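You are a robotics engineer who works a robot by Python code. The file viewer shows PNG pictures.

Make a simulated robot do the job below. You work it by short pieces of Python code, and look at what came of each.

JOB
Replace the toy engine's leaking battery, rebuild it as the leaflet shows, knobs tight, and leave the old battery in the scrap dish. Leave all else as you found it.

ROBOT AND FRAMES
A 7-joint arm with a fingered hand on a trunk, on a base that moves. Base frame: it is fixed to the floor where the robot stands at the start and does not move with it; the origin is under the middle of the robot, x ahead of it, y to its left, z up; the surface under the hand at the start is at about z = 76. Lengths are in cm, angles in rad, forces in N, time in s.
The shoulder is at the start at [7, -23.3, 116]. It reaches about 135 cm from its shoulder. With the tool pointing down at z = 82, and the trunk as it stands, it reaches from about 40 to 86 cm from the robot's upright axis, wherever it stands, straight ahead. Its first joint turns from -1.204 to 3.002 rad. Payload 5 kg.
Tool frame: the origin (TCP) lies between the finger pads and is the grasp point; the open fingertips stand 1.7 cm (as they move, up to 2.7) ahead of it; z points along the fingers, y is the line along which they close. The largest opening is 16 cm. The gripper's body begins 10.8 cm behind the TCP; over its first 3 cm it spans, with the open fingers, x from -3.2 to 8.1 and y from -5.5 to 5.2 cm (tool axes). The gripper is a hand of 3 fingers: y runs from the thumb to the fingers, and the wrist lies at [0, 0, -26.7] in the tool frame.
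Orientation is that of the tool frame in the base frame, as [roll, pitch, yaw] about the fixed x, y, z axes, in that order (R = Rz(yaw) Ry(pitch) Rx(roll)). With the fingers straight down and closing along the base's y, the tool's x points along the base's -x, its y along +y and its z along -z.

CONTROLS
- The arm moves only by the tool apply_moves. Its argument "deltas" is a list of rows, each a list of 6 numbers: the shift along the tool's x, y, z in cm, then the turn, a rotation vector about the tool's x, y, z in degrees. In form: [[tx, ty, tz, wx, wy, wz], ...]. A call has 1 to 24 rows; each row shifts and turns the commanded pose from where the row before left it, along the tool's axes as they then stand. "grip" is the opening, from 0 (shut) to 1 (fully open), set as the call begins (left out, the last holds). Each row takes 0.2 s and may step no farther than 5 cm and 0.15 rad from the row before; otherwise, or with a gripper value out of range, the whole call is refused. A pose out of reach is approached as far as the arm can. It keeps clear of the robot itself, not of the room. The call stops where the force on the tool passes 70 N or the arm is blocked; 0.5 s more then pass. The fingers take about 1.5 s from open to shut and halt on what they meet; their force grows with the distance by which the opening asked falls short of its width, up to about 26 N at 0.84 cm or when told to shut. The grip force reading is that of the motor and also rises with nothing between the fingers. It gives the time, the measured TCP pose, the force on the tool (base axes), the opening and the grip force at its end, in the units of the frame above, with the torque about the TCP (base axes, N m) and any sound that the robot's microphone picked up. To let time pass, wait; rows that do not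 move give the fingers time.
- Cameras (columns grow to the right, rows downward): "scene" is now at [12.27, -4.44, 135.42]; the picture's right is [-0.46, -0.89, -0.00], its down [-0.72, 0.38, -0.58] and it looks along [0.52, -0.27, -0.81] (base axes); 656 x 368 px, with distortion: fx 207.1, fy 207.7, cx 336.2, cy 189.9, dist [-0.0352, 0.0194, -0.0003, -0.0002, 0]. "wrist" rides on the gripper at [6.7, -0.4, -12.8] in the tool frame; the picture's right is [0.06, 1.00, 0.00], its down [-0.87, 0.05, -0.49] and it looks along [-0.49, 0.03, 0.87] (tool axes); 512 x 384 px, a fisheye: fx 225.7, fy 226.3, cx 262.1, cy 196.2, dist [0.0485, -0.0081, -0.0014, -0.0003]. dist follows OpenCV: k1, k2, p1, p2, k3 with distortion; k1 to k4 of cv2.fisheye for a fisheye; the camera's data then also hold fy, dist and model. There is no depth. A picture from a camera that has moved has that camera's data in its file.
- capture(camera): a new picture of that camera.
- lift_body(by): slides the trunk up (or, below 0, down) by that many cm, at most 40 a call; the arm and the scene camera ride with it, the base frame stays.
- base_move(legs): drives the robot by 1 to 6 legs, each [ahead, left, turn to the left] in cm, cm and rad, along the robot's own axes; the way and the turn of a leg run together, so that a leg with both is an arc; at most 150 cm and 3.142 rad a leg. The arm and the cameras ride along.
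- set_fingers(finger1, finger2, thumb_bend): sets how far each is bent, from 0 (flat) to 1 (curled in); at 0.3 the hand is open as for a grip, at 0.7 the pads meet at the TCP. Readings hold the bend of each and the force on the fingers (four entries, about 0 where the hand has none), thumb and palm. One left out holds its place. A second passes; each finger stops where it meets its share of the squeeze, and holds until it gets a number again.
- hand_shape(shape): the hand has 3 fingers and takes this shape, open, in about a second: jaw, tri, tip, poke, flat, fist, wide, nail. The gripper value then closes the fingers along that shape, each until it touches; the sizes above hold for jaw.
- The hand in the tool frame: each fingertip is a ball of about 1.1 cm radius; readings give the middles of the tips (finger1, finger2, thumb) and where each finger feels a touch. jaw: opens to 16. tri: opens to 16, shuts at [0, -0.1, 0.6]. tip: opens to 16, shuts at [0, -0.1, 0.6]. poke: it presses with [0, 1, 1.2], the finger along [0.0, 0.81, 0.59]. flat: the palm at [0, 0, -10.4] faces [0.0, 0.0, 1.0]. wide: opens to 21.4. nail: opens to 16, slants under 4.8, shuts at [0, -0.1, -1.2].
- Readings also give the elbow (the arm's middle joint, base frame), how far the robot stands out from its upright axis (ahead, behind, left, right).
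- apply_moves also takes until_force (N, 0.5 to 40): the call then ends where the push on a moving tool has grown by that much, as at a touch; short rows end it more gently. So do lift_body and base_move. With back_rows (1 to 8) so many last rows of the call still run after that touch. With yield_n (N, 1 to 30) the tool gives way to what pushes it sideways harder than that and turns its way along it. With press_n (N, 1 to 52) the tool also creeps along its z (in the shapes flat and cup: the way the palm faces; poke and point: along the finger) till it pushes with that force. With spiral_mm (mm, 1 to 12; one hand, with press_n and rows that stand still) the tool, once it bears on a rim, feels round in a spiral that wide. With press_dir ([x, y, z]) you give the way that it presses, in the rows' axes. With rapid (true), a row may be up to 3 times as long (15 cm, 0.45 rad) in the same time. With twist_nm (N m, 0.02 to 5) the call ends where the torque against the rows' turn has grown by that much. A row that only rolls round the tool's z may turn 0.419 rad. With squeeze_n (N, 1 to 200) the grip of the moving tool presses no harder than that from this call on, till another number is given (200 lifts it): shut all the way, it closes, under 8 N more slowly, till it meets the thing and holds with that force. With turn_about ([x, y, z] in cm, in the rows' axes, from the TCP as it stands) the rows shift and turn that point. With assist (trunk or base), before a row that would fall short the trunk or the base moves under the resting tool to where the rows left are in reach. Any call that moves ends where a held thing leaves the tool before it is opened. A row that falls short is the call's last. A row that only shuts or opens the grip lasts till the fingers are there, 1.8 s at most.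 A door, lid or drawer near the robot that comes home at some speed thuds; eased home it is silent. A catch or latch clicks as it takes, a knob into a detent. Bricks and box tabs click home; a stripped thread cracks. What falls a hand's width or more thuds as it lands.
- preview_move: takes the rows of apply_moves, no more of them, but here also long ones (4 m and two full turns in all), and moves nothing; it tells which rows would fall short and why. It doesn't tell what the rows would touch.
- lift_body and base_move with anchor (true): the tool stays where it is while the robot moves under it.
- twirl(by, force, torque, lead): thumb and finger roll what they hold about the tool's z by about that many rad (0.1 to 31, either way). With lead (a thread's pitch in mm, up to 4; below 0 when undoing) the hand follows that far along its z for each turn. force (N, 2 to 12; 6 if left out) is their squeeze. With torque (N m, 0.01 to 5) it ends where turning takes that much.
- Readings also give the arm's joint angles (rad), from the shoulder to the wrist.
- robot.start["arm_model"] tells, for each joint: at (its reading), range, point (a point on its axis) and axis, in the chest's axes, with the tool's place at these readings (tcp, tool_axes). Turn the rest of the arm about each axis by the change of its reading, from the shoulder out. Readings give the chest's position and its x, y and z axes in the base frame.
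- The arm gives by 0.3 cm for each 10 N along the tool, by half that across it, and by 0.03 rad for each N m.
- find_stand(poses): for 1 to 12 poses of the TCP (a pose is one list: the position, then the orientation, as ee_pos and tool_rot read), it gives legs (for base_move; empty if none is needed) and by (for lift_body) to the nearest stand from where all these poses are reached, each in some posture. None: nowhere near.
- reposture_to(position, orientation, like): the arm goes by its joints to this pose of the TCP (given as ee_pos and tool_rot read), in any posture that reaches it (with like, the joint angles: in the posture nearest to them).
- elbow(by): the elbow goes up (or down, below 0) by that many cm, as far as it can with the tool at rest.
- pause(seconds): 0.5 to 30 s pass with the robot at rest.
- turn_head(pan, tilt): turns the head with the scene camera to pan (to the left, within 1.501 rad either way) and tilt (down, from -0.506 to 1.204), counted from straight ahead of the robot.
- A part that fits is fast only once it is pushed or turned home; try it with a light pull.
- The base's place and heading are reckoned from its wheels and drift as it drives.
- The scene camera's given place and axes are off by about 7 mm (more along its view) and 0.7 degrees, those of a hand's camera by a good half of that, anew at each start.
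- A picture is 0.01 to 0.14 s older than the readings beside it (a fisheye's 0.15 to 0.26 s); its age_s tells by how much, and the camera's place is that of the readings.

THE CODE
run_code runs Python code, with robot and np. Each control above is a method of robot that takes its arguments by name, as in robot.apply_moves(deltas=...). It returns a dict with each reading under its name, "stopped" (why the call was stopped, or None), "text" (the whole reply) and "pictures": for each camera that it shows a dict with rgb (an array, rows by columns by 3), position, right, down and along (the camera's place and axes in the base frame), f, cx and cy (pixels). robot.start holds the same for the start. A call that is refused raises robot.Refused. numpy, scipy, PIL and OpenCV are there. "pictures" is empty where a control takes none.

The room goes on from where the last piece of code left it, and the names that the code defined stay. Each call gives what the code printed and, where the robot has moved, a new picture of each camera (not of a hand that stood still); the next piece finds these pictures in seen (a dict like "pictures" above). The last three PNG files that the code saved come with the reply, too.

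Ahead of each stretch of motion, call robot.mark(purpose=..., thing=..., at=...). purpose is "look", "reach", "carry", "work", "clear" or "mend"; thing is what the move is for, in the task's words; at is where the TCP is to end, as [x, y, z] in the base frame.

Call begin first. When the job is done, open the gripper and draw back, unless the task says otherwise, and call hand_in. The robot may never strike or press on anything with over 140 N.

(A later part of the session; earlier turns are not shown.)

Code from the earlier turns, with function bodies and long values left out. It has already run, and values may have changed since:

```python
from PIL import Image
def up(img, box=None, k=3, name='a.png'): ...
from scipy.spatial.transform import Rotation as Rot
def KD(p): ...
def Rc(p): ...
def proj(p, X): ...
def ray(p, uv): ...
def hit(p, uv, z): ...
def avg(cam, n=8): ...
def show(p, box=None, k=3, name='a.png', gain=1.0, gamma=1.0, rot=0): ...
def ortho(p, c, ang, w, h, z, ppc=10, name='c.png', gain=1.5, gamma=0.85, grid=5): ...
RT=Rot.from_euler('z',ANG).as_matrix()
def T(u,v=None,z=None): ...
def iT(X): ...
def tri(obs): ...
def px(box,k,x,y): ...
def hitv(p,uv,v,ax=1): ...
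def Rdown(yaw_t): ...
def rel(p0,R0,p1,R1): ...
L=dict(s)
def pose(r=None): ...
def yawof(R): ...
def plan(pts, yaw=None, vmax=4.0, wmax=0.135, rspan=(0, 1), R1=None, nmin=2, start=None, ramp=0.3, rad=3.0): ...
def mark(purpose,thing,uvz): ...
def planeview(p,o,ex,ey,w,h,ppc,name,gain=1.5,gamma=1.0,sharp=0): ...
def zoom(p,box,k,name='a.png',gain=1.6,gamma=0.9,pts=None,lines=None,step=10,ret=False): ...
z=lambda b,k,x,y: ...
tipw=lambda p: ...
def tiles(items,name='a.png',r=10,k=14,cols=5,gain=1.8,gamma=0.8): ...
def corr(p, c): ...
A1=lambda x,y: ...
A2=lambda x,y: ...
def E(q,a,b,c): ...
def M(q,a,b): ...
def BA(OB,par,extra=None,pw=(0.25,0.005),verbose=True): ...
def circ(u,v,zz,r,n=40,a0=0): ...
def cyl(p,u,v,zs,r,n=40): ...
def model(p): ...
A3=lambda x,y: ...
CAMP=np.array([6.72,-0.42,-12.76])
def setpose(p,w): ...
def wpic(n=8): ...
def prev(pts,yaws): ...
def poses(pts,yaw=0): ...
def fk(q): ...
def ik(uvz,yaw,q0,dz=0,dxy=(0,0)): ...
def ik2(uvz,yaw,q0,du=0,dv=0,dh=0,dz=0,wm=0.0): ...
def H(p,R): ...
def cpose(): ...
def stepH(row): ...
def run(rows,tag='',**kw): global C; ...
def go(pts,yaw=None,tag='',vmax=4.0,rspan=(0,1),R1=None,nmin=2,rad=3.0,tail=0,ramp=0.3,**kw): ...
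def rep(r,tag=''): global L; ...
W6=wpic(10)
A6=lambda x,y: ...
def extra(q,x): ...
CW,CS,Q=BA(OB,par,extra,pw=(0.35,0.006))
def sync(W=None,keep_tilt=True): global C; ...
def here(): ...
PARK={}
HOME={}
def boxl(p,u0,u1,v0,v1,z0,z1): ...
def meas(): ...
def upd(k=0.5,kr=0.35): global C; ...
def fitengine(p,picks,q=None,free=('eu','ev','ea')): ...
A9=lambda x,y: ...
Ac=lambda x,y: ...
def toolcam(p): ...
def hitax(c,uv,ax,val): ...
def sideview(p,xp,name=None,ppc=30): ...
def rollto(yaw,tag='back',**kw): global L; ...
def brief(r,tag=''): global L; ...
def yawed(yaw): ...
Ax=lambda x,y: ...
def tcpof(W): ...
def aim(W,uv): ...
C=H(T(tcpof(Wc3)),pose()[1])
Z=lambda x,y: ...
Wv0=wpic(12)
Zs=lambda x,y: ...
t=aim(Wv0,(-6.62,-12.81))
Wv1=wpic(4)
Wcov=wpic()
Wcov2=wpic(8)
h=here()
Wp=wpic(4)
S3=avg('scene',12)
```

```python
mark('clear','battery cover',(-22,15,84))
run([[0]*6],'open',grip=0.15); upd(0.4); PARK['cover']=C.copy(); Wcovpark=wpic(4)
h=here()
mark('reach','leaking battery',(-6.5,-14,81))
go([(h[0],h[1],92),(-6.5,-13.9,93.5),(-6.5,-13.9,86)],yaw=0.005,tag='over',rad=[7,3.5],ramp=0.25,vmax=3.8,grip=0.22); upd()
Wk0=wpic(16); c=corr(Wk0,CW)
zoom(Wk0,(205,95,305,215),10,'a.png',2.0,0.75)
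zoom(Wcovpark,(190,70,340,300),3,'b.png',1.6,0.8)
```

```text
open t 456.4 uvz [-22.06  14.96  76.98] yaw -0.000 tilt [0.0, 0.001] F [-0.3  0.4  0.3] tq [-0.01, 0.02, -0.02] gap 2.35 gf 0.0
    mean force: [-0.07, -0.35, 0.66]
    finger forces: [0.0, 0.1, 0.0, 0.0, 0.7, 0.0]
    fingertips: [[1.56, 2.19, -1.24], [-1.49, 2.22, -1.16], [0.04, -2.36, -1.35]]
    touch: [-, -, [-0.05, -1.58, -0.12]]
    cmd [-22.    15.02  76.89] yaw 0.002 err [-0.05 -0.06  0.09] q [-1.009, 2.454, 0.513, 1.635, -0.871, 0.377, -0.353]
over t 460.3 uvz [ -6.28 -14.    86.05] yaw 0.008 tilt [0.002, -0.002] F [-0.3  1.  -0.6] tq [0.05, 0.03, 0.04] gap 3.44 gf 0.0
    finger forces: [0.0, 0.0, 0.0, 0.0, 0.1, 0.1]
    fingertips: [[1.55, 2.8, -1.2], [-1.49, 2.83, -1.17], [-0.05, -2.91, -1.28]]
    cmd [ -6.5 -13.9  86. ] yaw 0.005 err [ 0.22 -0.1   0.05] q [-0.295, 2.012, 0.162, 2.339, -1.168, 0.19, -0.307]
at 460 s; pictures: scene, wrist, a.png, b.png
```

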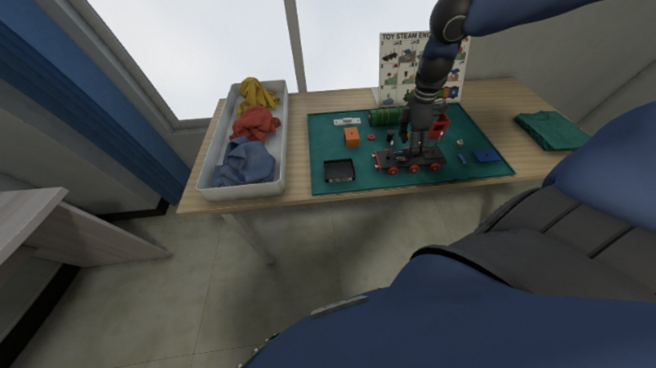

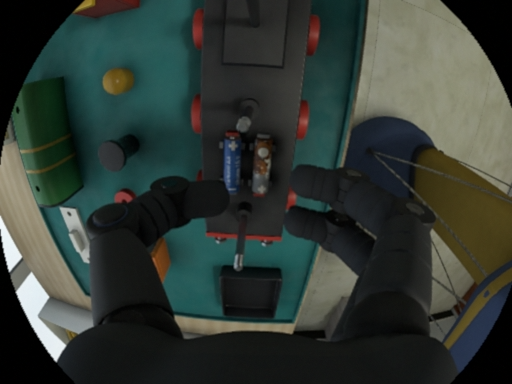

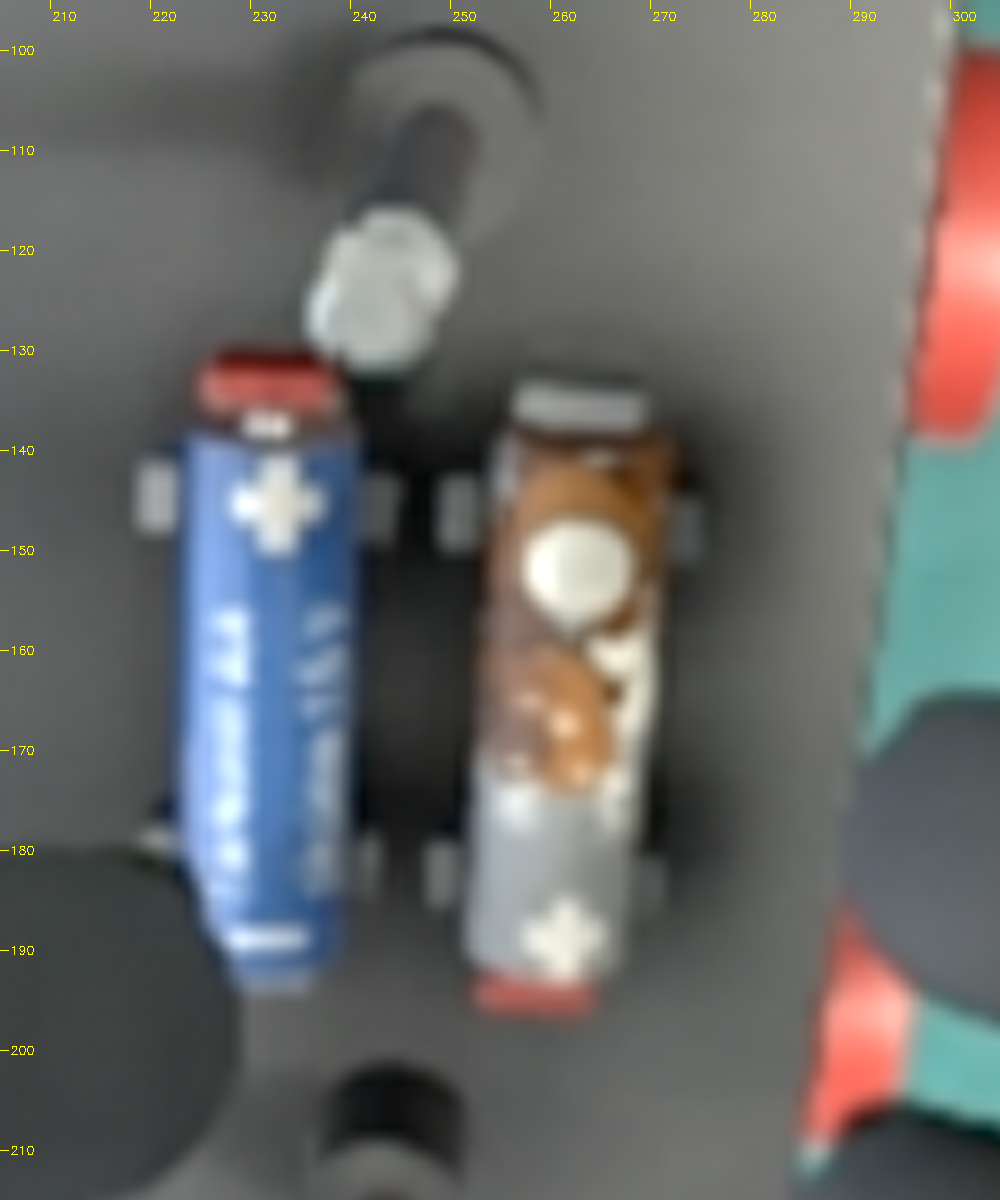

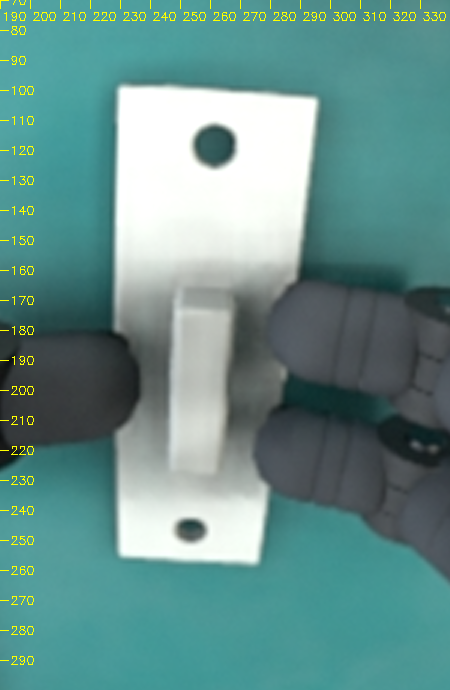

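```python
c=corr(Wk0,CW); print('cam',iT(c['position']),tcpof(Wk0),here())
print('rod tops',iT(hit(c,(241.7,126.7),88.2)))
zoom(Wk0,(215,195,275,275),10,'b.png',2.4,0.7)
for zz in (81.0,81.4,81.8):
    P=iT(hit(c,[(220.7,144.8),(243,145.8),(250.8,146.3),(273.3,147.8),(241.7,181.8),(249.2,182.5),(270.2,183.6)],zz)); print(zz,np.round(P[:,:2],2).tolist())
for zz in (81.4,81.8,82.1):
    P=iT(hit(c,[(232,133.2),(263,135.3),(258.6,194.5),(232,193)],zz)); print('plates',zz,np.round(P[:,:2],2).tolist())
print('cell edges',np.round(iT(hit(c,[(223.4,160),(240.6,161),(253.2,162),(271,163)],81.4))[:,:2],2).tolist())
print('cell top ends',np.round(iT(hit(c,[(232,138.8),(231.5,192.3),(259.3,192.8)],82.1))[:,:2],2).tolist())
cs3=corr(S3,CS); print(hitv(cs3,z((375,140),22,465,460),-14.95),hitv(cs3,z((375,140),22,420,350),-13.1))
zoom(Wk0,(210,120,285,205),13,'a.png',4.0,0.8)
```

```text
cam [  0.77 -13.62  99.23] [ -6.29 -13.98  86.03] [ -6.39 -13.95  86.03]
rod tops [ -1.68 -12.8   88.2 ]
81.0 [[-4.94, -10.56], [-4.91, -12.45], [-4.91, -13.1], [-4.89, -14.99], [-8.27, -12.47], [-8.29, -13.15], [-8.26, -15.05]]
81.4 [[-4.81, -10.62], [-4.78, -12.47], [-4.78, -13.11], [-4.77, -14.96], [-8.08, -12.5], [-8.09, -13.16], [-8.06, -15.02]]
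81.8 [[-4.68, -10.69], [-4.66, -12.5], [-4.66, -13.12], [-4.64, -14.93], [-7.88, -12.52], [-7.9, -13.17], [-7.86, -14.98]]
plates 81.4 [[-3.78, -11.53], [-3.78, -14.03], [-9.24, -14.07], [-9.27, -11.65]]
plates 81.8 [[-3.68, -11.58], [-3.68, -14.03], [-9.01, -14.06], [-9.04, -11.7]]
plates 82.1 [[-3.6, -11.62], [-3.6, -14.02], [-8.84, -14.05], [-8.88, -11.73]]
cell edges [[-6.14, -10.86], [-6.13, -12.33], [-6.15, -13.4], [-6.12, -14.9]]
cell top ends [[-4.05, -11.63], [-8.81, -11.69], [-8.67, -14.1]]
[ -9.14 -14.95  81.07] [ -9.53 -13.1   81.74]
at 460 s; pictures: b.png, a.png
```

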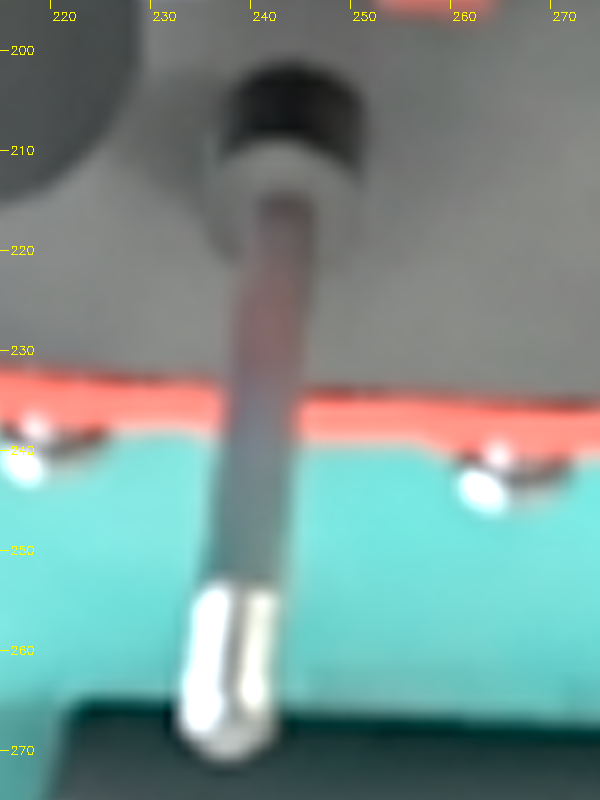

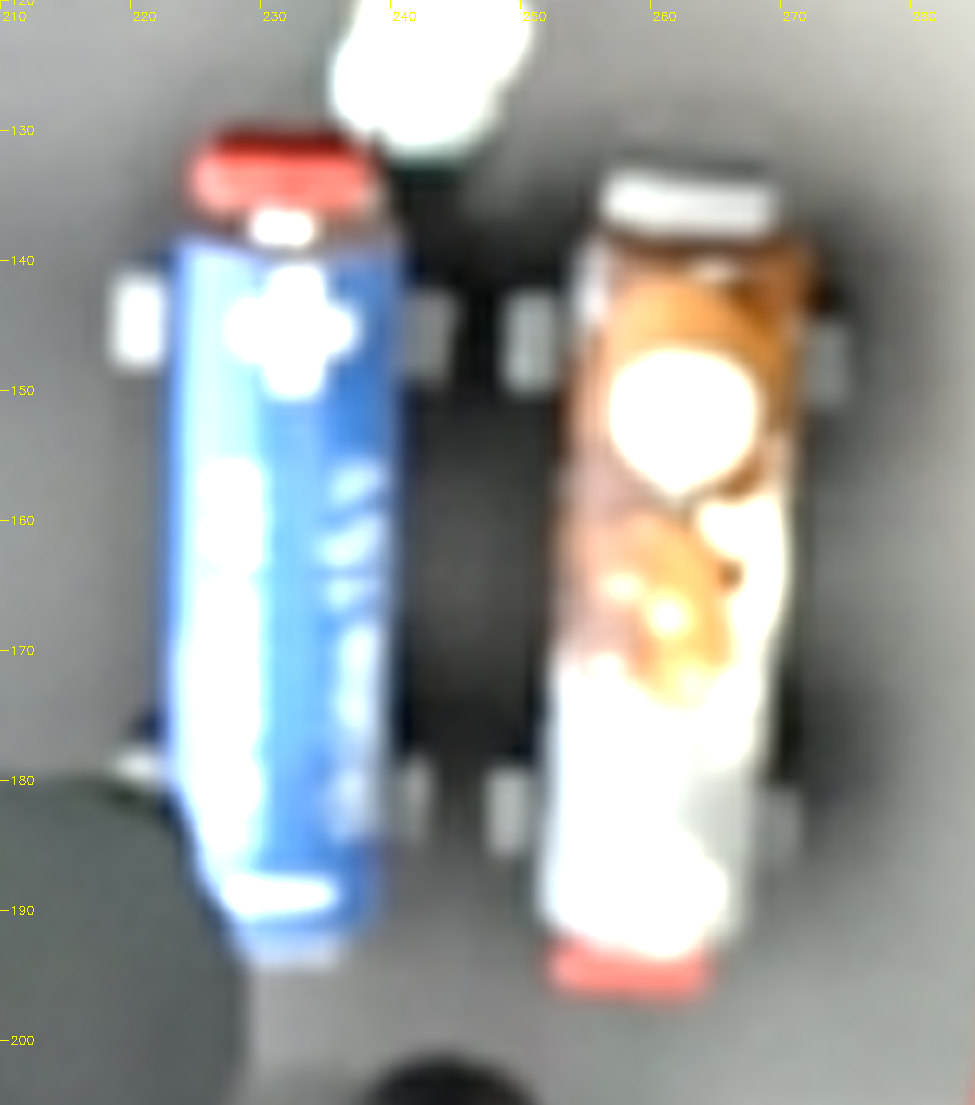

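```python
def Rtilt(yaw,ang):  # lean about the table's u axis; ang>0 lowers the near (-v) side
    return RT@Rot.from_euler('x',ang).as_matrix()@RT.T@Rdown(yaw)
RB=Rtilt(-np.pi+0.005,np.radians(13)); print(RT.T@RB)
cell=aim(Wk0,(-6.48,-14.07)); print(cell)
p0,R0=cpose()
seq=[(T(cell[0],-14.4,92),R0),(T(cell[0],-14.4,92),Rdown(-1.6)),(T(cell[0],-14.4,92),Rdown(-3.1)),(T(cell[0],-14.5,86),RB),(T(cell[0],-14.5,82.7),RB),(T(cell[0],-14.5,92),RB),(T(-30,-13,90),Rdown(-2.0)),(T(-30,-13,78.5),Rdown(-2.0))]
rows=[];pp,RR=p0,R0
for q,R in seq: rows.append([float(x) for x in rel(pp,RR,q,R)]); pp,RR=q,R
print(robot.preview_move(deltas=rows)['text'].split('fingertips')[0])
```

```text
[[-1.   -0.    0.  ]
 [-0.    0.97  0.22]
 [-0.    0.22 -0.97]]
[ -6.58 -14.04]
every row is in reach
at 460 s; pictures: scene, wrist
```

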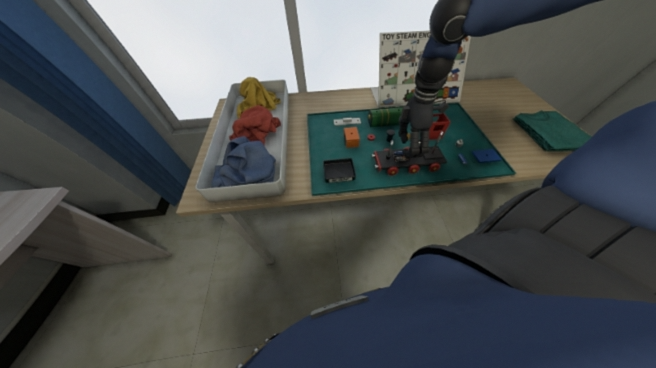

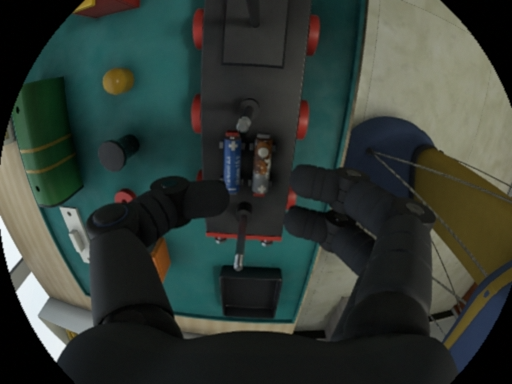

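```python
mark('reach','leaking battery',(cell[0],-14.5,82.8))
rep(robot.hand_shape(shape='tip'),'tip')
p0,R0=cpose()
rows=plan([(cell[0],-14.4,92)],start=(p0,R0),vmax=2.0,ramp=0.4)
w=np.array([0.5]+[1]*7+[0.5]); w/=w.sum(); d=yawof(R0)+np.pi-0.005-0.15
rows+=[[0,0,0,0,0,float(np.degrees(d*x))] for x in w]
run(rows,'turn',grip=0.15); upd()
go([(cell[0],-14.55,86)],R1=RB,tag='down',vmax=1.3,grip=0.12,tail=1); upd()
Wk1=wpic(12); c=corr(Wk1,CW)
def cellmodel(c,u,v,zc=81.33):
    ls=[proj(c,T(np.linspace((u-2.5,v+dv,zc+dz),(u+2.5,v+dv,zc+dz),6))) for dv,dz in ((-0.72,0),(0.72,0))]
    for uu in (u-2.5,u+2.5):
        a=np.linspace(0,np.pi,12); ls.append(proj(c,T(np.stack([a*0+uu,v+0.72*np.cos(a),zc+0.72*np.sin(a)],1))))
    return ls
zoom(Wk1,(200,95,320,235),8,'a.png',2.0,0.75,lines=cellmodel(c,-6.5,-14.07)+cellmodel(c,-6.5,-11.57)+cyl(c,-11.3,-12.85,[88.3],0.22))
```

```text
tip t 461.2 uvz [ -6.31 -13.98  86.07] yaw 0.008 tilt [0.001, -0.002] F [ 0.4 -0.2 -0.1] tq [0.01, 0.02, -0.01] gap 15.64 gf 0.0
    finger forces: [0.0, 0.1, 0.0, 0.0, 0.1, 0.0]
    fingertips: [[1.39, 9.03, 0.64], [-1.41, 8.88, 0.65], [0.0, -8.95, 0.65]]
turn t 464.5 uvz [ -6.52 -14.34  91.93] yaw -2.990 tilt [-0.003, -0.002] F [ 0.9 -0.9  0.4] tq [-0.01, -0.02, -0.02] gap 2.46 gf 0.0
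    finger forces: [0.0, 0.0, 0.0, 0.0, 0.1, 0.0]
    fingertips: [[1.53, 2.18, 0.6], [-1.51, 2.26, 0.68], [0.0, -2.38, 0.5]]
    cmd [ -6.58 -14.4   92.  ] yaw -2.987 err [ 0.05  0.06 -0.07] q [-0.182, 2.026, 0.183, 2.346, -1.236, 0.298, 2.691]
down t 466.1 uvz [ -6.5  -14.52  85.98] yaw -3.134 tilt [-0.002, 0.23] F [ 0.2 -0.7  0.5] tq [0.01, 0.01, 0.0] gap 1.84 gf 0.1
    finger forces: [0.0, 0.0, 0.0, 0.1, 0.0, 0.1]
    fingertips: [[1.51, 1.98, 0.75], [-1.43, 1.97, 0.58], [-0.01, -2.18, 0.51]]
    cmd [ -6.58 -14.55  86.  ] yaw -3.137 err [ 0.08  0.03 -0.02] q [-0.169, 1.909, 0.096, 2.484, -1.206, -0.091, 2.906]
at 466 s; pictures: scene, wrist, a.png
```

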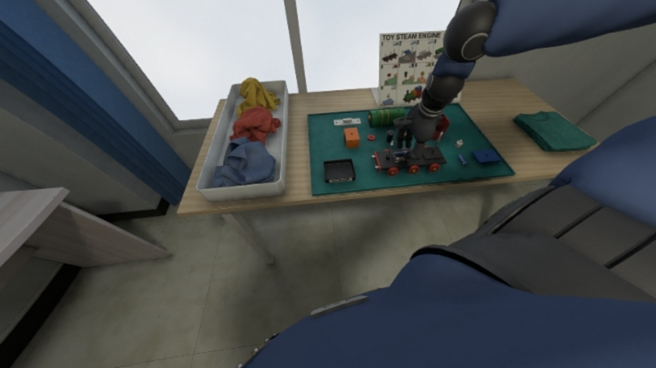

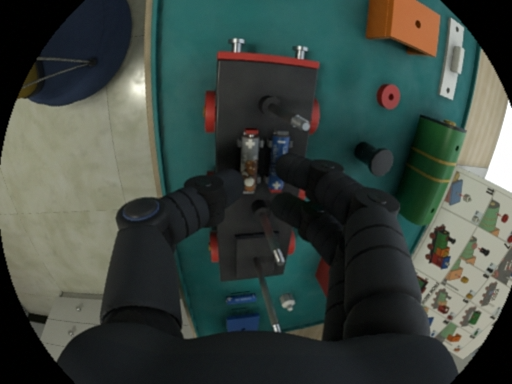

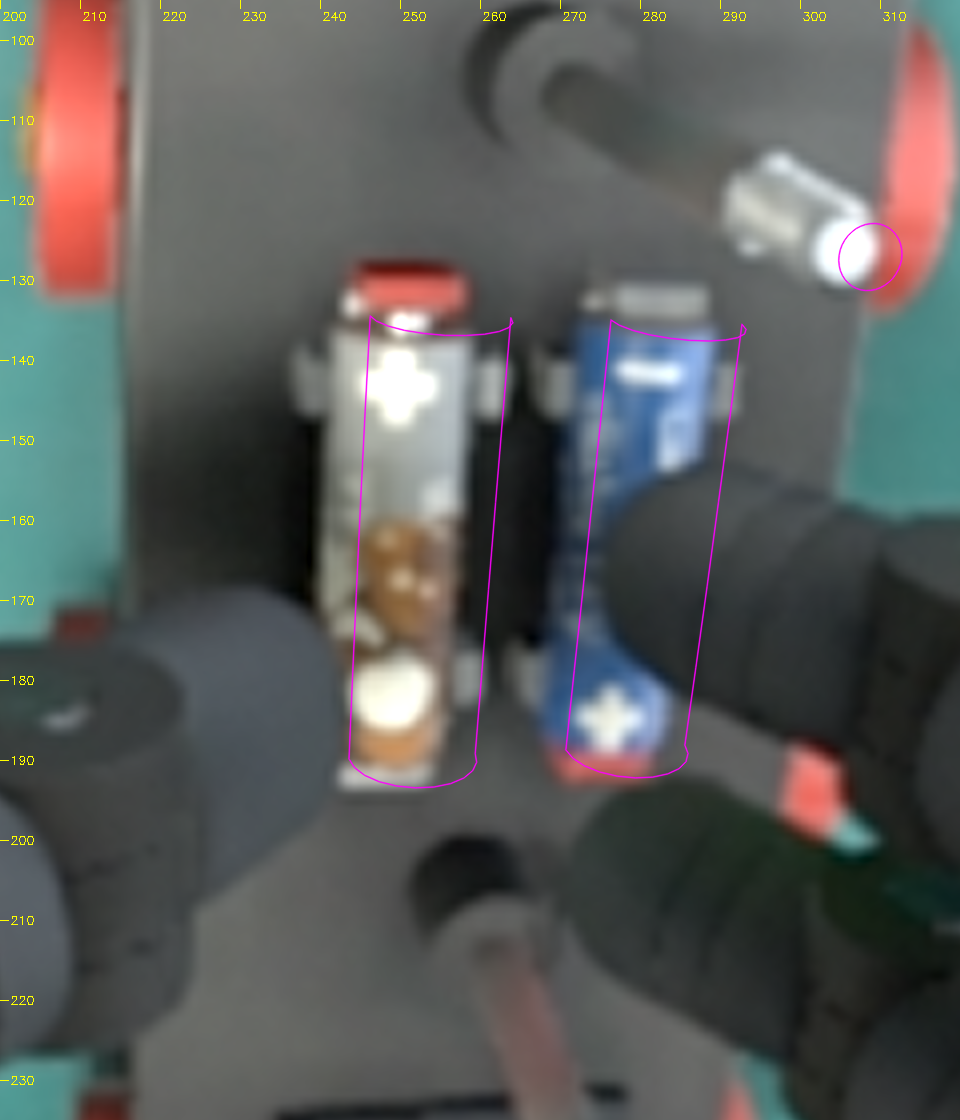

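```python
TC=toolcam(W6)
print('tank hole (touch mid -0.02)',hitax(TC,(257.4,196.7),2,-0.97), hitax(TC,[(198.5,154),(322.8,162.5),(203.2,225),(307.8,232)],2,-0.97))
print('roof hole (touch mid 0.0)',hitax(TC,(259.3,182.2),2,0.7))
print('ring hole (touch centre ~ -0.0)',hitax(TC,(260.2,196.5),2,-1.07))
print('cover holes (touch mid -0.09)',hitax(TC,[(261.3,118.8),(253.6,246.6)],2,0.05))
print('boiler holes (touch mid +0.03)',hitax(TC,[(266,129.8),(254,280.1)],2,-3.55))
c=corr(Wk1,CW); print(iT(c['position']),tcpof(Wk1),iT(Wk1['tool'][0]),iT(Wk1['raw'][0]-Wk1['tool'][1]@CAMP))
print('cell edges',np.round(iT(hit(c,[(240.6,155),(258,155),(269.5,156)],81.33))[:,:2],2).tolist())
print('plates',np.round(iT(hit(c,[(251.3,131.5),(248,192),(282.7,132.7),(275,190.7)],81.5))[:,:2],2).tolist())
ck0=corr(Wk0,CW)
for n,a,b in [('red near',(251.3,131.5),(258.6,194.7)),('grey near',(248,192),(263,135.3)),('red far',(275,190.7),(232,133.2)),('post in front',(261.5,143.3),(249.2,182.5)),('post in rear',(258.5,179.5),(250.8,146.3)),('plus',(249.8,143),(261.3,188.7)),('blob',(248.6,181.6),(262.8,152)),('front rod top',(305.8,126.5),(237.6,267.5))]:
    X,e=tri([(c,a),(ck0,b)]); print(n,iT(X),e)
```

```text
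tank hole (touch mid -0.02) [ 0.06 -0.13 -0.97] [[ 2.66 -3.73 -0.97]
 [ 2.64  3.56 -0.97]
 [-2.46 -3.75 -0.97]
 [-2.53  3.54 -0.97]]
roof hole (touch mid 0.0) [ 0.25 -0.05  0.7 ]
ring hole (touch centre ~ -0.0) [ 0.14  0.04 -1.07]
cover holes (touch mid -0.09) [[ 4.68 -0.21  0.05]
 [-5.07 -0.16  0.05]]
boiler holes (touch mid +0.03) [[ 4.87  0.   -3.55]
 [-4.78 -0.03 -3.55]]
[-13.54 -17.88  98.72] [ -6.48 -14.52  85.96] [ -6.5  -14.52  85.98] [ -6.44 -14.51  85.9 ]
cell edges [[-7.26, -15.17], [-7.25, -13.71], [-7.15, -12.7]]
plates [[-9.29, -14.43], [-3.85, -14.41], [-9.25, -11.82], [-3.87, -11.91]]
red near [ -9.27 -14.23  81.29] [array([ 1.9, -0.4]), array([ 1.7, -0.4])]
grey near [ -3.77 -14.2   81.28] [array([ 1.8, -0.5]), array([ 2.1, -0.4])]
red far [ -3.76 -11.67  81.28] [array([ 1.7, -0.3]), array([ 1.9, -0.5])]
post in front [ -8.21 -13.28  81.07] [array([ 1.6, -0.3]), array([ 1.5, -0.4])]
post in rear [ -4.85 -13.26  81.03] [array([ 1.8, -0.4]), array([ 1.9, -0.4])]
plus [ -8.43 -14.39  81.7 ] [array([ 1.7, -0.4]), array([ 1.6, -0.3])]
blob [ -5.04 -14.29  81.74] [array([ 2. , -0.5]), array([ 2.1, -0.4])]
front rod top [-11.33 -12.91  88.28] [array([ 1.8, -0.2]), array([ 1.2, -0.5])]
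at 466 s; pictures: none, as the robot has not moved
```

```python
t=aim(Wk1,(-6.55,-14.79)); print(t)
go([(t[0],t[1],83.7)],R1=RB,tag='down',vmax=0.6,grip=0.065); upd(0.3)
go([(t[0],t[1],82.0)],tag='touch',vmax=0.2,ramp=0.01,until_force=3)
Wk2=wpic(8); c=corr(Wk2,CW)
zoom(Wk2,(200,115,320,245),8,'a.png',2.2,0.75)
print(iT(tipw(Wk2)))
```

```text
[ -6.61 -14.81]
down t 467.5 uvz [ -6.67 -14.65  83.66] yaw -3.134 tilt [-0.002, 0.23] F [ 0.1  0.6 -0.6] tq [-0.01, -0.01, 0.02] gap 1.16 gf 0.0
    finger forces: [0.1, 0.0, 0.0, 0.0, 0.0, 0.1]
    fingertips: [[1.52, 1.51, 0.58], [-1.61, 1.64, 0.61], [0.0, -1.72, 0.39]]
    cmd [ -6.61 -14.81  83.7 ] yaw -3.137 err [-0.06  0.15 -0.04] q [-0.236, 1.901, 0.101, 2.484, -1.178, -0.145, 2.908]
touch t 469.3 uvz [ -6.66 -14.7   82.89] yaw -3.134 tilt [-0.002, 0.23] F [-0.7  0.8  1.2] tq [0.0, -0.02, -0.02] gap 1.08 gf 0.0
    finger forces: [0.7, 0.4, 0.1, 0.0, 0.8, 0.0]
    fingertips: [[1.52, 1.62, 0.72], [-1.61, 1.64, 0.61], [0.0, -1.72, 0.39]]
    touch: [[1.5, 0.77, 1.23], [-1.48, 0.67, 1.2], [0.02, -1.86, 1.74]]
    stopped in row 6: the force on the tool changed by as much as was asked; the commanded pose now lies on the row's line, as far along as the tool got
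    cmd [ -6.62 -14.78  82.89] yaw -3.136 err [-0.05  0.08 -0.  ] q [-0.253, 1.895, 0.099, 2.484, -1.171, -0.164, 2.902]
[[ -8.2  -12.97  82.56]
 [ -5.07 -12.95  82.67]
 [ -6.65 -16.29  82.12]]
at 469 s; pictures: scene, wrist, a.png
```

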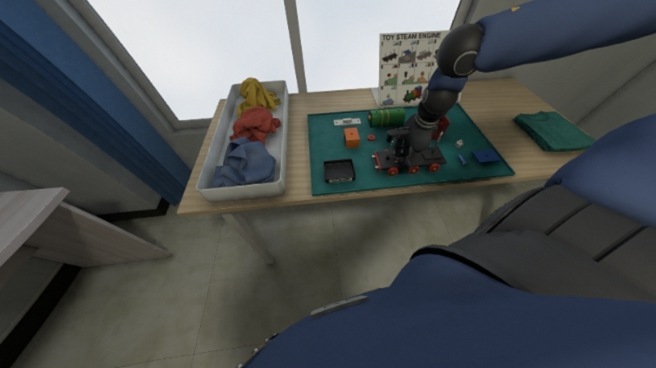

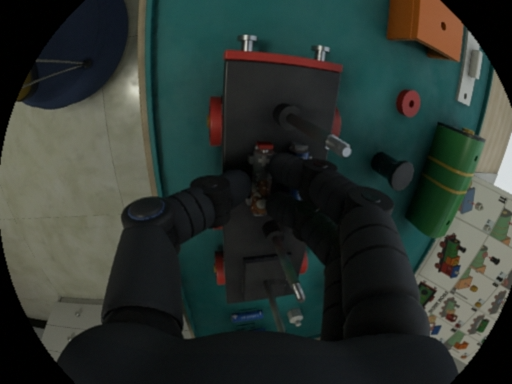

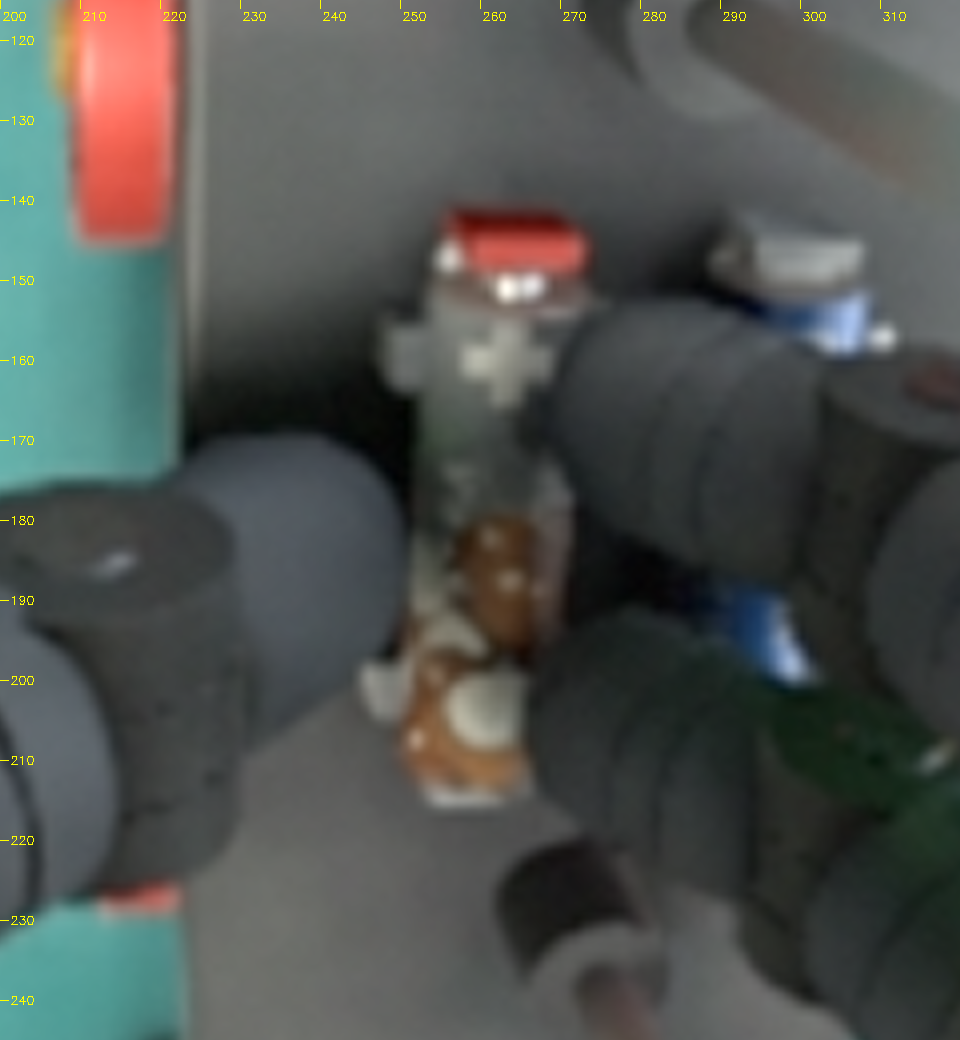

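```python
run([[0]*6],'grip',grip=0.0,squeeze_n=6)
HOME['cell']=C.copy(); Wk3=wpic(6); h=here()
mark('carry','leaking battery to the scrap dish',(-30.5,-13,79))
r=go([(h[0],h[1],h[2]+1.6)],tag='lift',vmax=0.35,ramp=0.3,until_force=6)
Wk4=wpic(6)
Image.fromarray(np.hstack([zoom(p,(215,125,315,235),7,ret=True,gain=2.2,gamma=0.75) for p in (Wk3,Wk4)])).save('a.png')
```

```text
grip t 470.5 uvz [ -6.69 -14.71  82.92] yaw -3.134 tilt [-0.002, 0.23] F [0.8 1.2 1.4] tq [-0.02, -0.01, 0.02] gap 0.63 gf 4.6
    mean force: [0.38, -0.49, 1.69]
    finger forces: [0.6, 1.8, 0.0, 0.0, 1.6, 0.1]
    fingertips: [[1.53, 1.46, 0.5], [-1.52, 1.35, 0.62], [0.05, -0.97, 0.44]]
    touch: [[1.47, 0.84, 1.16], [-1.48, 0.65, 1.08], [0.0, -0.27, 1.11]]
    cmd [ -6.62 -14.78  82.89] yaw -3.136 err [-0.07  0.07  0.03] q [-0.253, 1.895, 0.099, 2.484, -1.171, -0.164, 2.904]
lift t 471.7 uvz [ -6.66 -14.8   83.36] yaw -3.134 tilt [-0.002, 0.23] F [ 0.8  0.2 -0.4] tq [0.04, -0.01, 0.01] gap 0.01 gf 1.0
    finger forces: [0.1, 0.7, 0.0, 0.0, 0.0, 0.0]
    fingertips: [[1.48, 1.13, 0.61], [-1.5, 0.97, 0.57], [0.0, -0.83, 0.5]]
    touch: [-, [-0.97, 0.74, 1.79], -]
    stopped in row 4: the held thing left the tool; the commanded pose is now the measured one
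    cmd [ -6.62 -14.78  83.36] yaw -3.136 err [-0.04 -0.02  0.  ] q [-0.234, 1.897, 0.096, 2.485, -1.18, -0.152, 2.904]
at 472 s; pictures: scene, wrist, a.png
```

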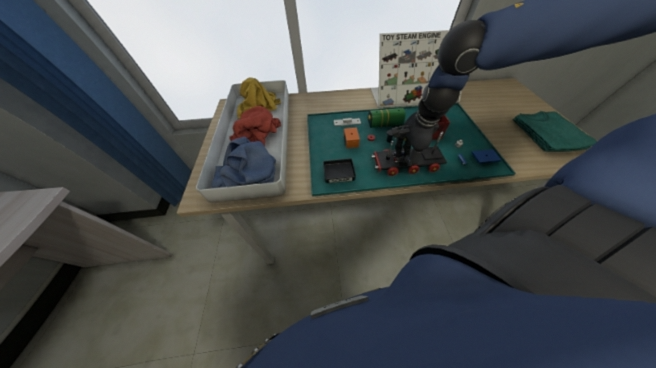

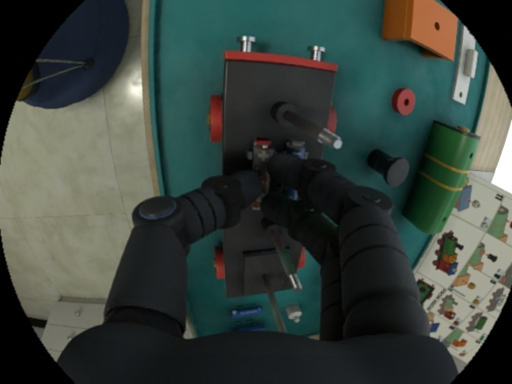

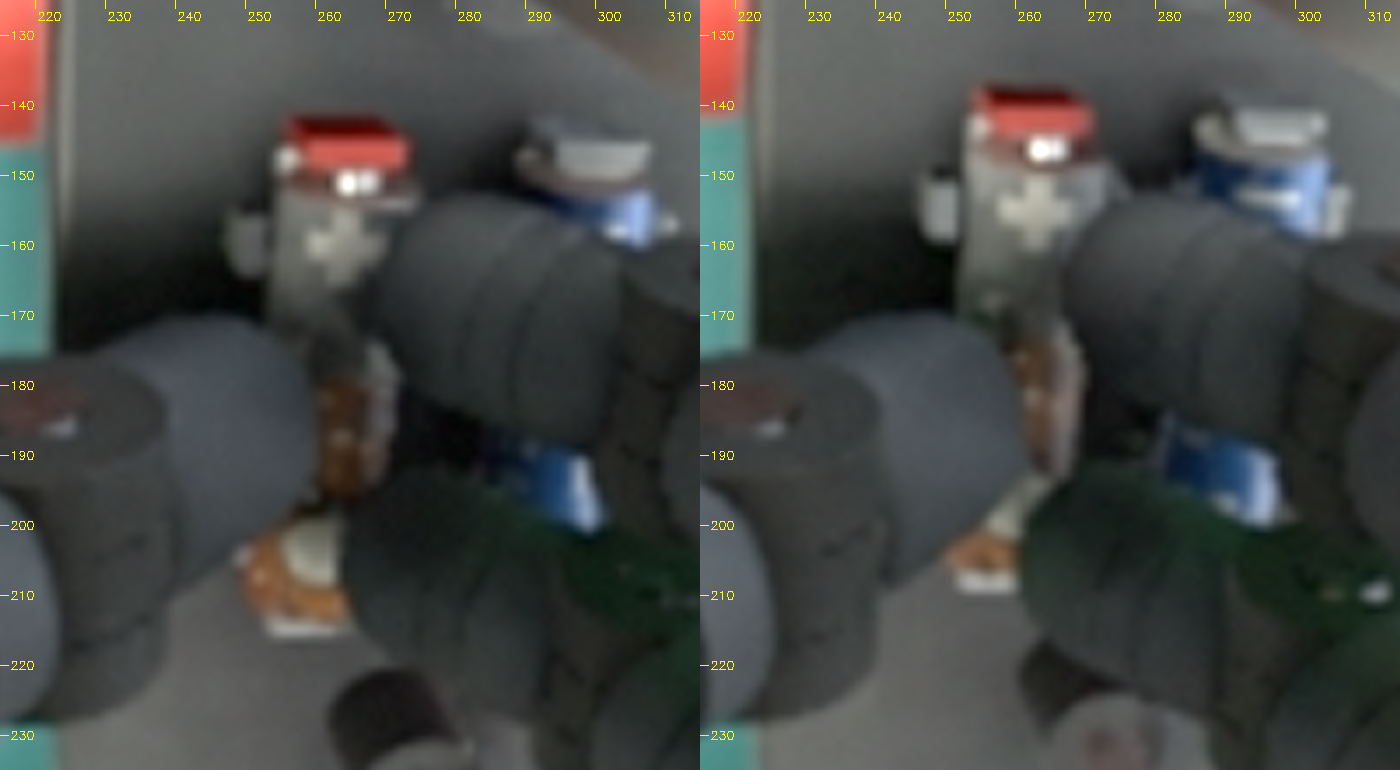

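```python
C=H(*pose()); C[:3,3]=0.5*C[:3,3]+0.5*T(-6.62,-14.78,83.36)
RB=Rtilt(-np.pi+0.005,np.radians(14))
mark('mend','leaking battery',(-6.62,-14.2,81.2))
go([(-6.62,-14.5,85.5)],R1=RB,tag='up',vmax=1.0,grip=0.1); upd(0.3)
rep(robot.hand_shape(shape='nail'),'nail')
run([[0]*6],'narrow',grip=0.12)
go([(-6.62,-14.2,83.0)],R1=RB,tag='down',vmax=0.6,grip=0.06); upd(0.3)
Wk5=wpic(8); c=corr(Wk5,CW)
zoom(Wk5,(200,105,320,245),8,'a.png',2.2,0.75)
print(iT(tipw(Wk5)))
```

```text
up t 472.7 uvz [ -6.56 -14.59  85.6 ] yaw -3.133 tilt [-0.002, 0.236] F [-0.3 -0.4  0.1] tq [0.03, -0.01, -0.01] gap 1.62 gf 0.1
    finger forces: [0.0, 0.1, 0.0, 0.1, 0.0, 0.1]
    fingertips: [[1.53, 1.77, 0.59], [-1.55, 1.77, 0.61], [-0.05, -2.01, 0.55]]
    cmd [ -6.62 -14.5   85.5 ] yaw -3.137 err [ 0.06 -0.09  0.1 ] q [-0.169, 1.904, 0.089, 2.492, -1.204, -0.108, 2.909]
nail t 473.6 uvz [ -6.53 -14.57  85.64] yaw -3.133 tilt [-0.002, 0.236] F [-0.4  0.2  0.2] tq [0.02, 0.02, -0.01] gap 15.97 gf 0.0
    finger forces: [0.1, 0.0, 0.0, 0.0, 0.0, 0.1]
    fingertips: [[1.54, 8.87, 0.67], [-1.46, 8.78, 0.67], [-0.08, -8.93, 0.59]]
narrow t 476.9 uvz [ -6.55 -14.56  85.64] yaw -3.133 tilt [-0.002, 0.236] F [0.1 1.  1.5] tq [-0.02, -0.01, 0.02] gap 1.95 gf 0.1
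    mean force: [-0.08, -0.04, -0.02]
    finger forces: [0.0, 0.1, 0.0, 0.1, 0.0, 0.1]
    fingertips: [[1.46, 2.01, -1.21], [-1.46, 1.99, -1.12], [0.02, -2.25, -1.33]]
    cmd [ -6.6  -14.53  85.53] yaw -3.135 err [ 0.05 -0.04  0.11] q [-0.169, 1.904, 0.089, 2.491, -1.204, -0.106, 2.909]
down t 478.6 uvz [ -6.47 -14.33  83.19] yaw -3.133 tilt [-0.001, 0.242] F [-0.2 -0.8 -0.5] tq [-0.01, -0.01, 0.02] gap 0.97 gf 0.0
    finger forces: [0.0, 0.1, 0.0, 0.1, 0.0, 0.1]
    fingertips: [[1.52, 1.52, -1.21], [-1.53, 1.48, -1.18], [0.02, -1.73, -1.38]]
    cmd [ -6.62 -14.2   83.  ] yaw -3.137 err [ 0.15 -0.13  0.19] q [-0.243, 1.895, 0.096, 2.48, -1.173, -0.171, 2.897]
[[ -8.01 -13.16  84.73]
 [ -4.96 -13.17  84.69]
 [ -6.48 -16.34  84.11]]
at 479 s; pictures: scene, wrist, a.png
```

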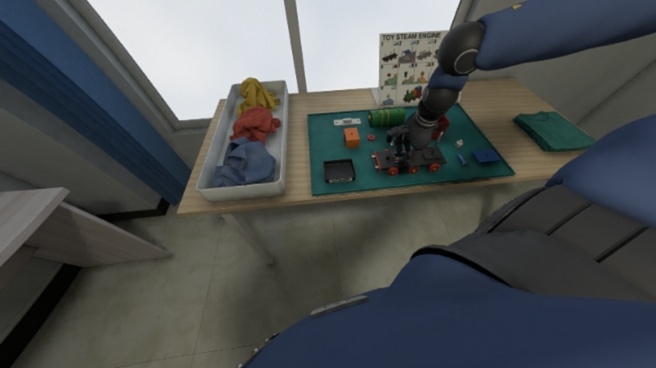

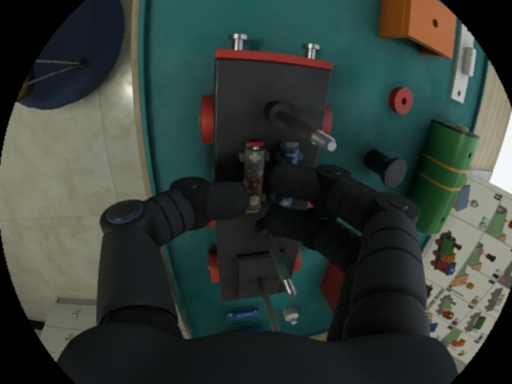

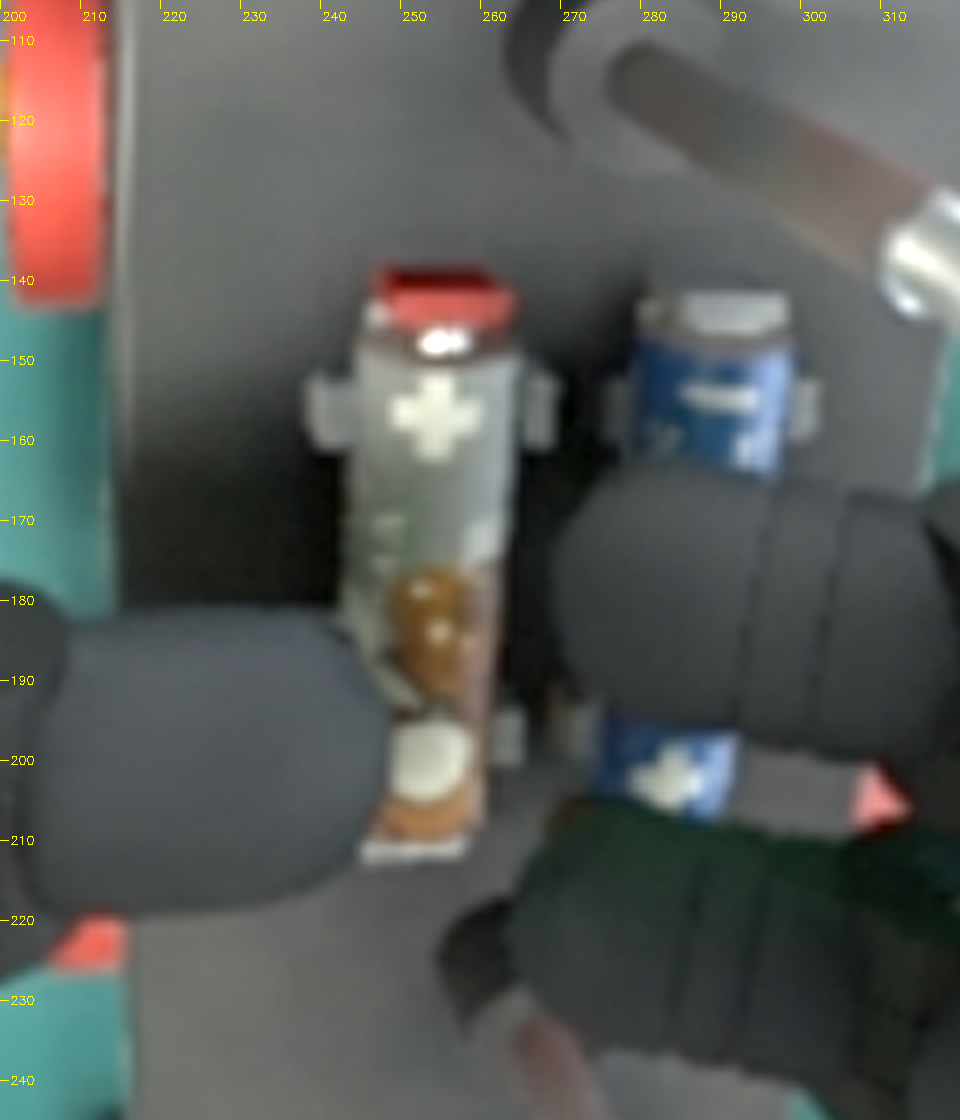

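```python
def rel_pt(W,uv,z_):   # table-frame point relative to the TCP of that picture
    return iT(hit(corr(W,CW),uv,z_))-tcpof(W)
a2=rel_pt(Wk2,[(264.3,146.2),(257.6,214.7)],81.45); a5=rel_pt(Wk5,[(256.0,142.6),(251.6,211.2)],81.45)
print(a2,a5,tcpof(Wk2),tcpof(Wk5),here())
ctouch=RT.T@Wk2['tool'][1]@np.array([0,0.2,1.58]); print('cell by touch rel',ctouch)
cv=a5[:,1].mean()+(ctouch[1]-a2[:,1].mean()); cu=a5[:,0].mean(); print('cell rel now',cu,cv)
tips=(np.array(L['fingertips'])@(RT.T@pose()[1]).T); print(tips)
dv=(cv+1.22)-tips[:2,1].mean(); print('dv',dv)
h=here(); t=(h[0]+cu,h[1]+dv)
go([(t[0],t[1],82.3),(t[0],t[1],80.5)],tag='touch',vmax=0.22,ramp=0.01,rad=0.2,until_force=3.5)
Wk6=wpic(8)
zoom(Wk6,(200,115,320,255),8,'a.png',2.2,0.75)
```

```text
[[-2.58  0.41 -1.44]
 [ 2.97  0.33 -1.44]] [[-2.71 -0.09 -1.77]
 [ 2.85 -0.07 -1.77]] [ -6.66 -14.7   82.89] [ -6.49 -14.3   83.22] [ -6.58 -14.24  83.06]
cell by touch rel [-0.    0.56 -1.49]
cell rel now 0.06880113898287155 0.10797789212969666
[[-1.53  1.17  1.54]
 [ 1.52  1.16  1.5 ]
 [-0.   -2.01  0.92]]
dv 0.16202228641854433
touch t 481.5 uvz [ -6.57 -14.12  81.  ] yaw 3.142 tilt [-0.001, 0.241] F [0.7 0.2 1.6] tq [-0.01, 0.03, 0.03] gap 0.98 gf 0.1
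    finger forces: [0.9, 0.0, 0.1, 0.0, 0.1, 0.1]
    fingertips: [[1.52, 1.52, -1.21], [-1.53, 1.48, -1.18], [0.01, -1.7, -1.25]]
    touch: [[1.55, 2.27, -0.23], -, -]
    stopped in row 12: the force on the tool changed by as much as was asked; the commanded pose now lies on the row's line, as far along as the tool got
    cmd [ -6.51 -14.08  81.  ] yaw -3.135 err [-0.06 -0.04  0.  ] q [-0.309, 1.888, 0.105, 2.468, -1.143, -0.218, 2.896]
at 482 s; pictures: scene, wrist, a.png
```

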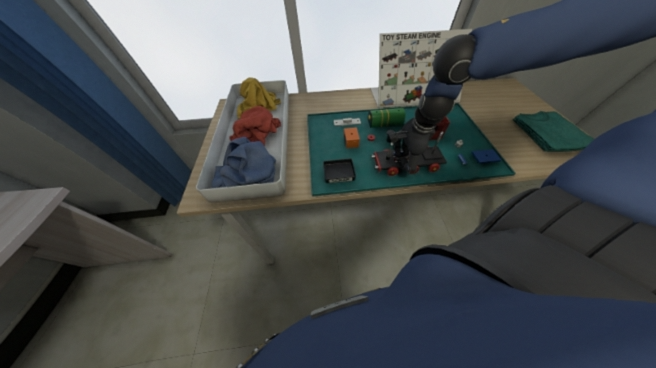

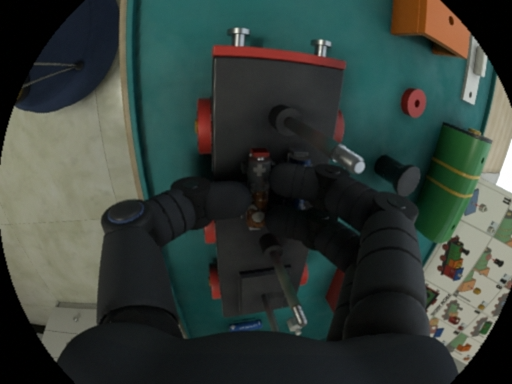

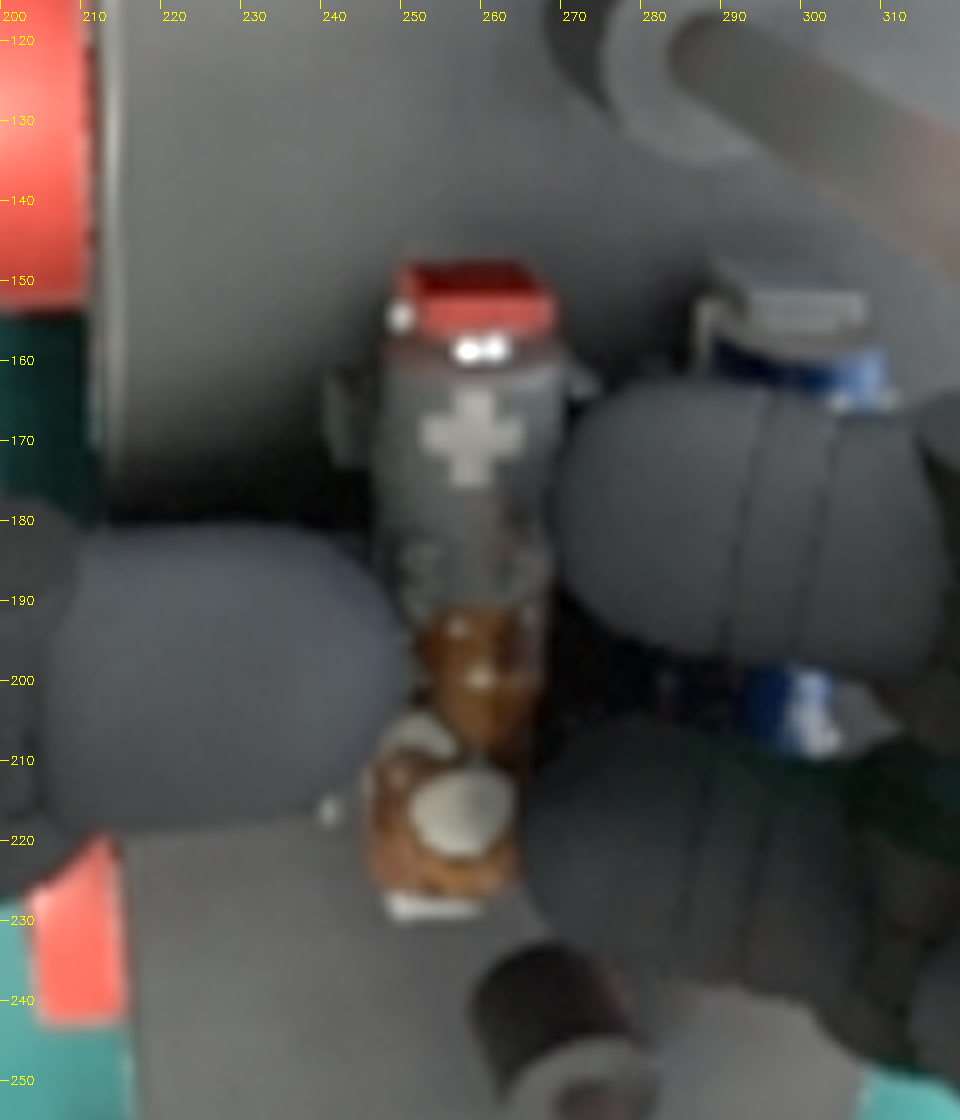

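```python
run([[0]*6]*8,'grip',grip=0.0,squeeze_n=7)
HOME['cell']=C.copy(); Wk7=wpic(6)
zoom(Wk7,(215,135,315,245),7,'a.png',2.2,0.75)
```

```text
grip t 484.3 uvz [ -6.63 -14.01  81.1 ] yaw 3.142 tilt [-0.001, 0.241] F [ 0.4 -0.6  1. ] tq [-0.03, -0.03, 0.0] gap 0.68 gf 6.8
    mean force: [-0.26, 0.06, 1.29]
    finger forces: [4.8, 4.1, 0.0, 0.0, 6.9, 0.0]
    fingertips: [[1.52, 1.42, -1.23], [-1.54, 1.38, -1.25], [0.04, -1.56, -1.31]]
    touch: [[1.5, 0.98, -0.32], [-1.62, 0.86, -0.28], [0.0, -0.71, -0.47]]
    cmd [ -6.51 -14.08  81.  ] yaw -3.135 err [-0.12  0.07  0.1 ] q [-0.312, 1.89, 0.108, 2.466, -1.141, -0.218, 2.894]
at 484 s; pictures: scene, wrist, a.png
```

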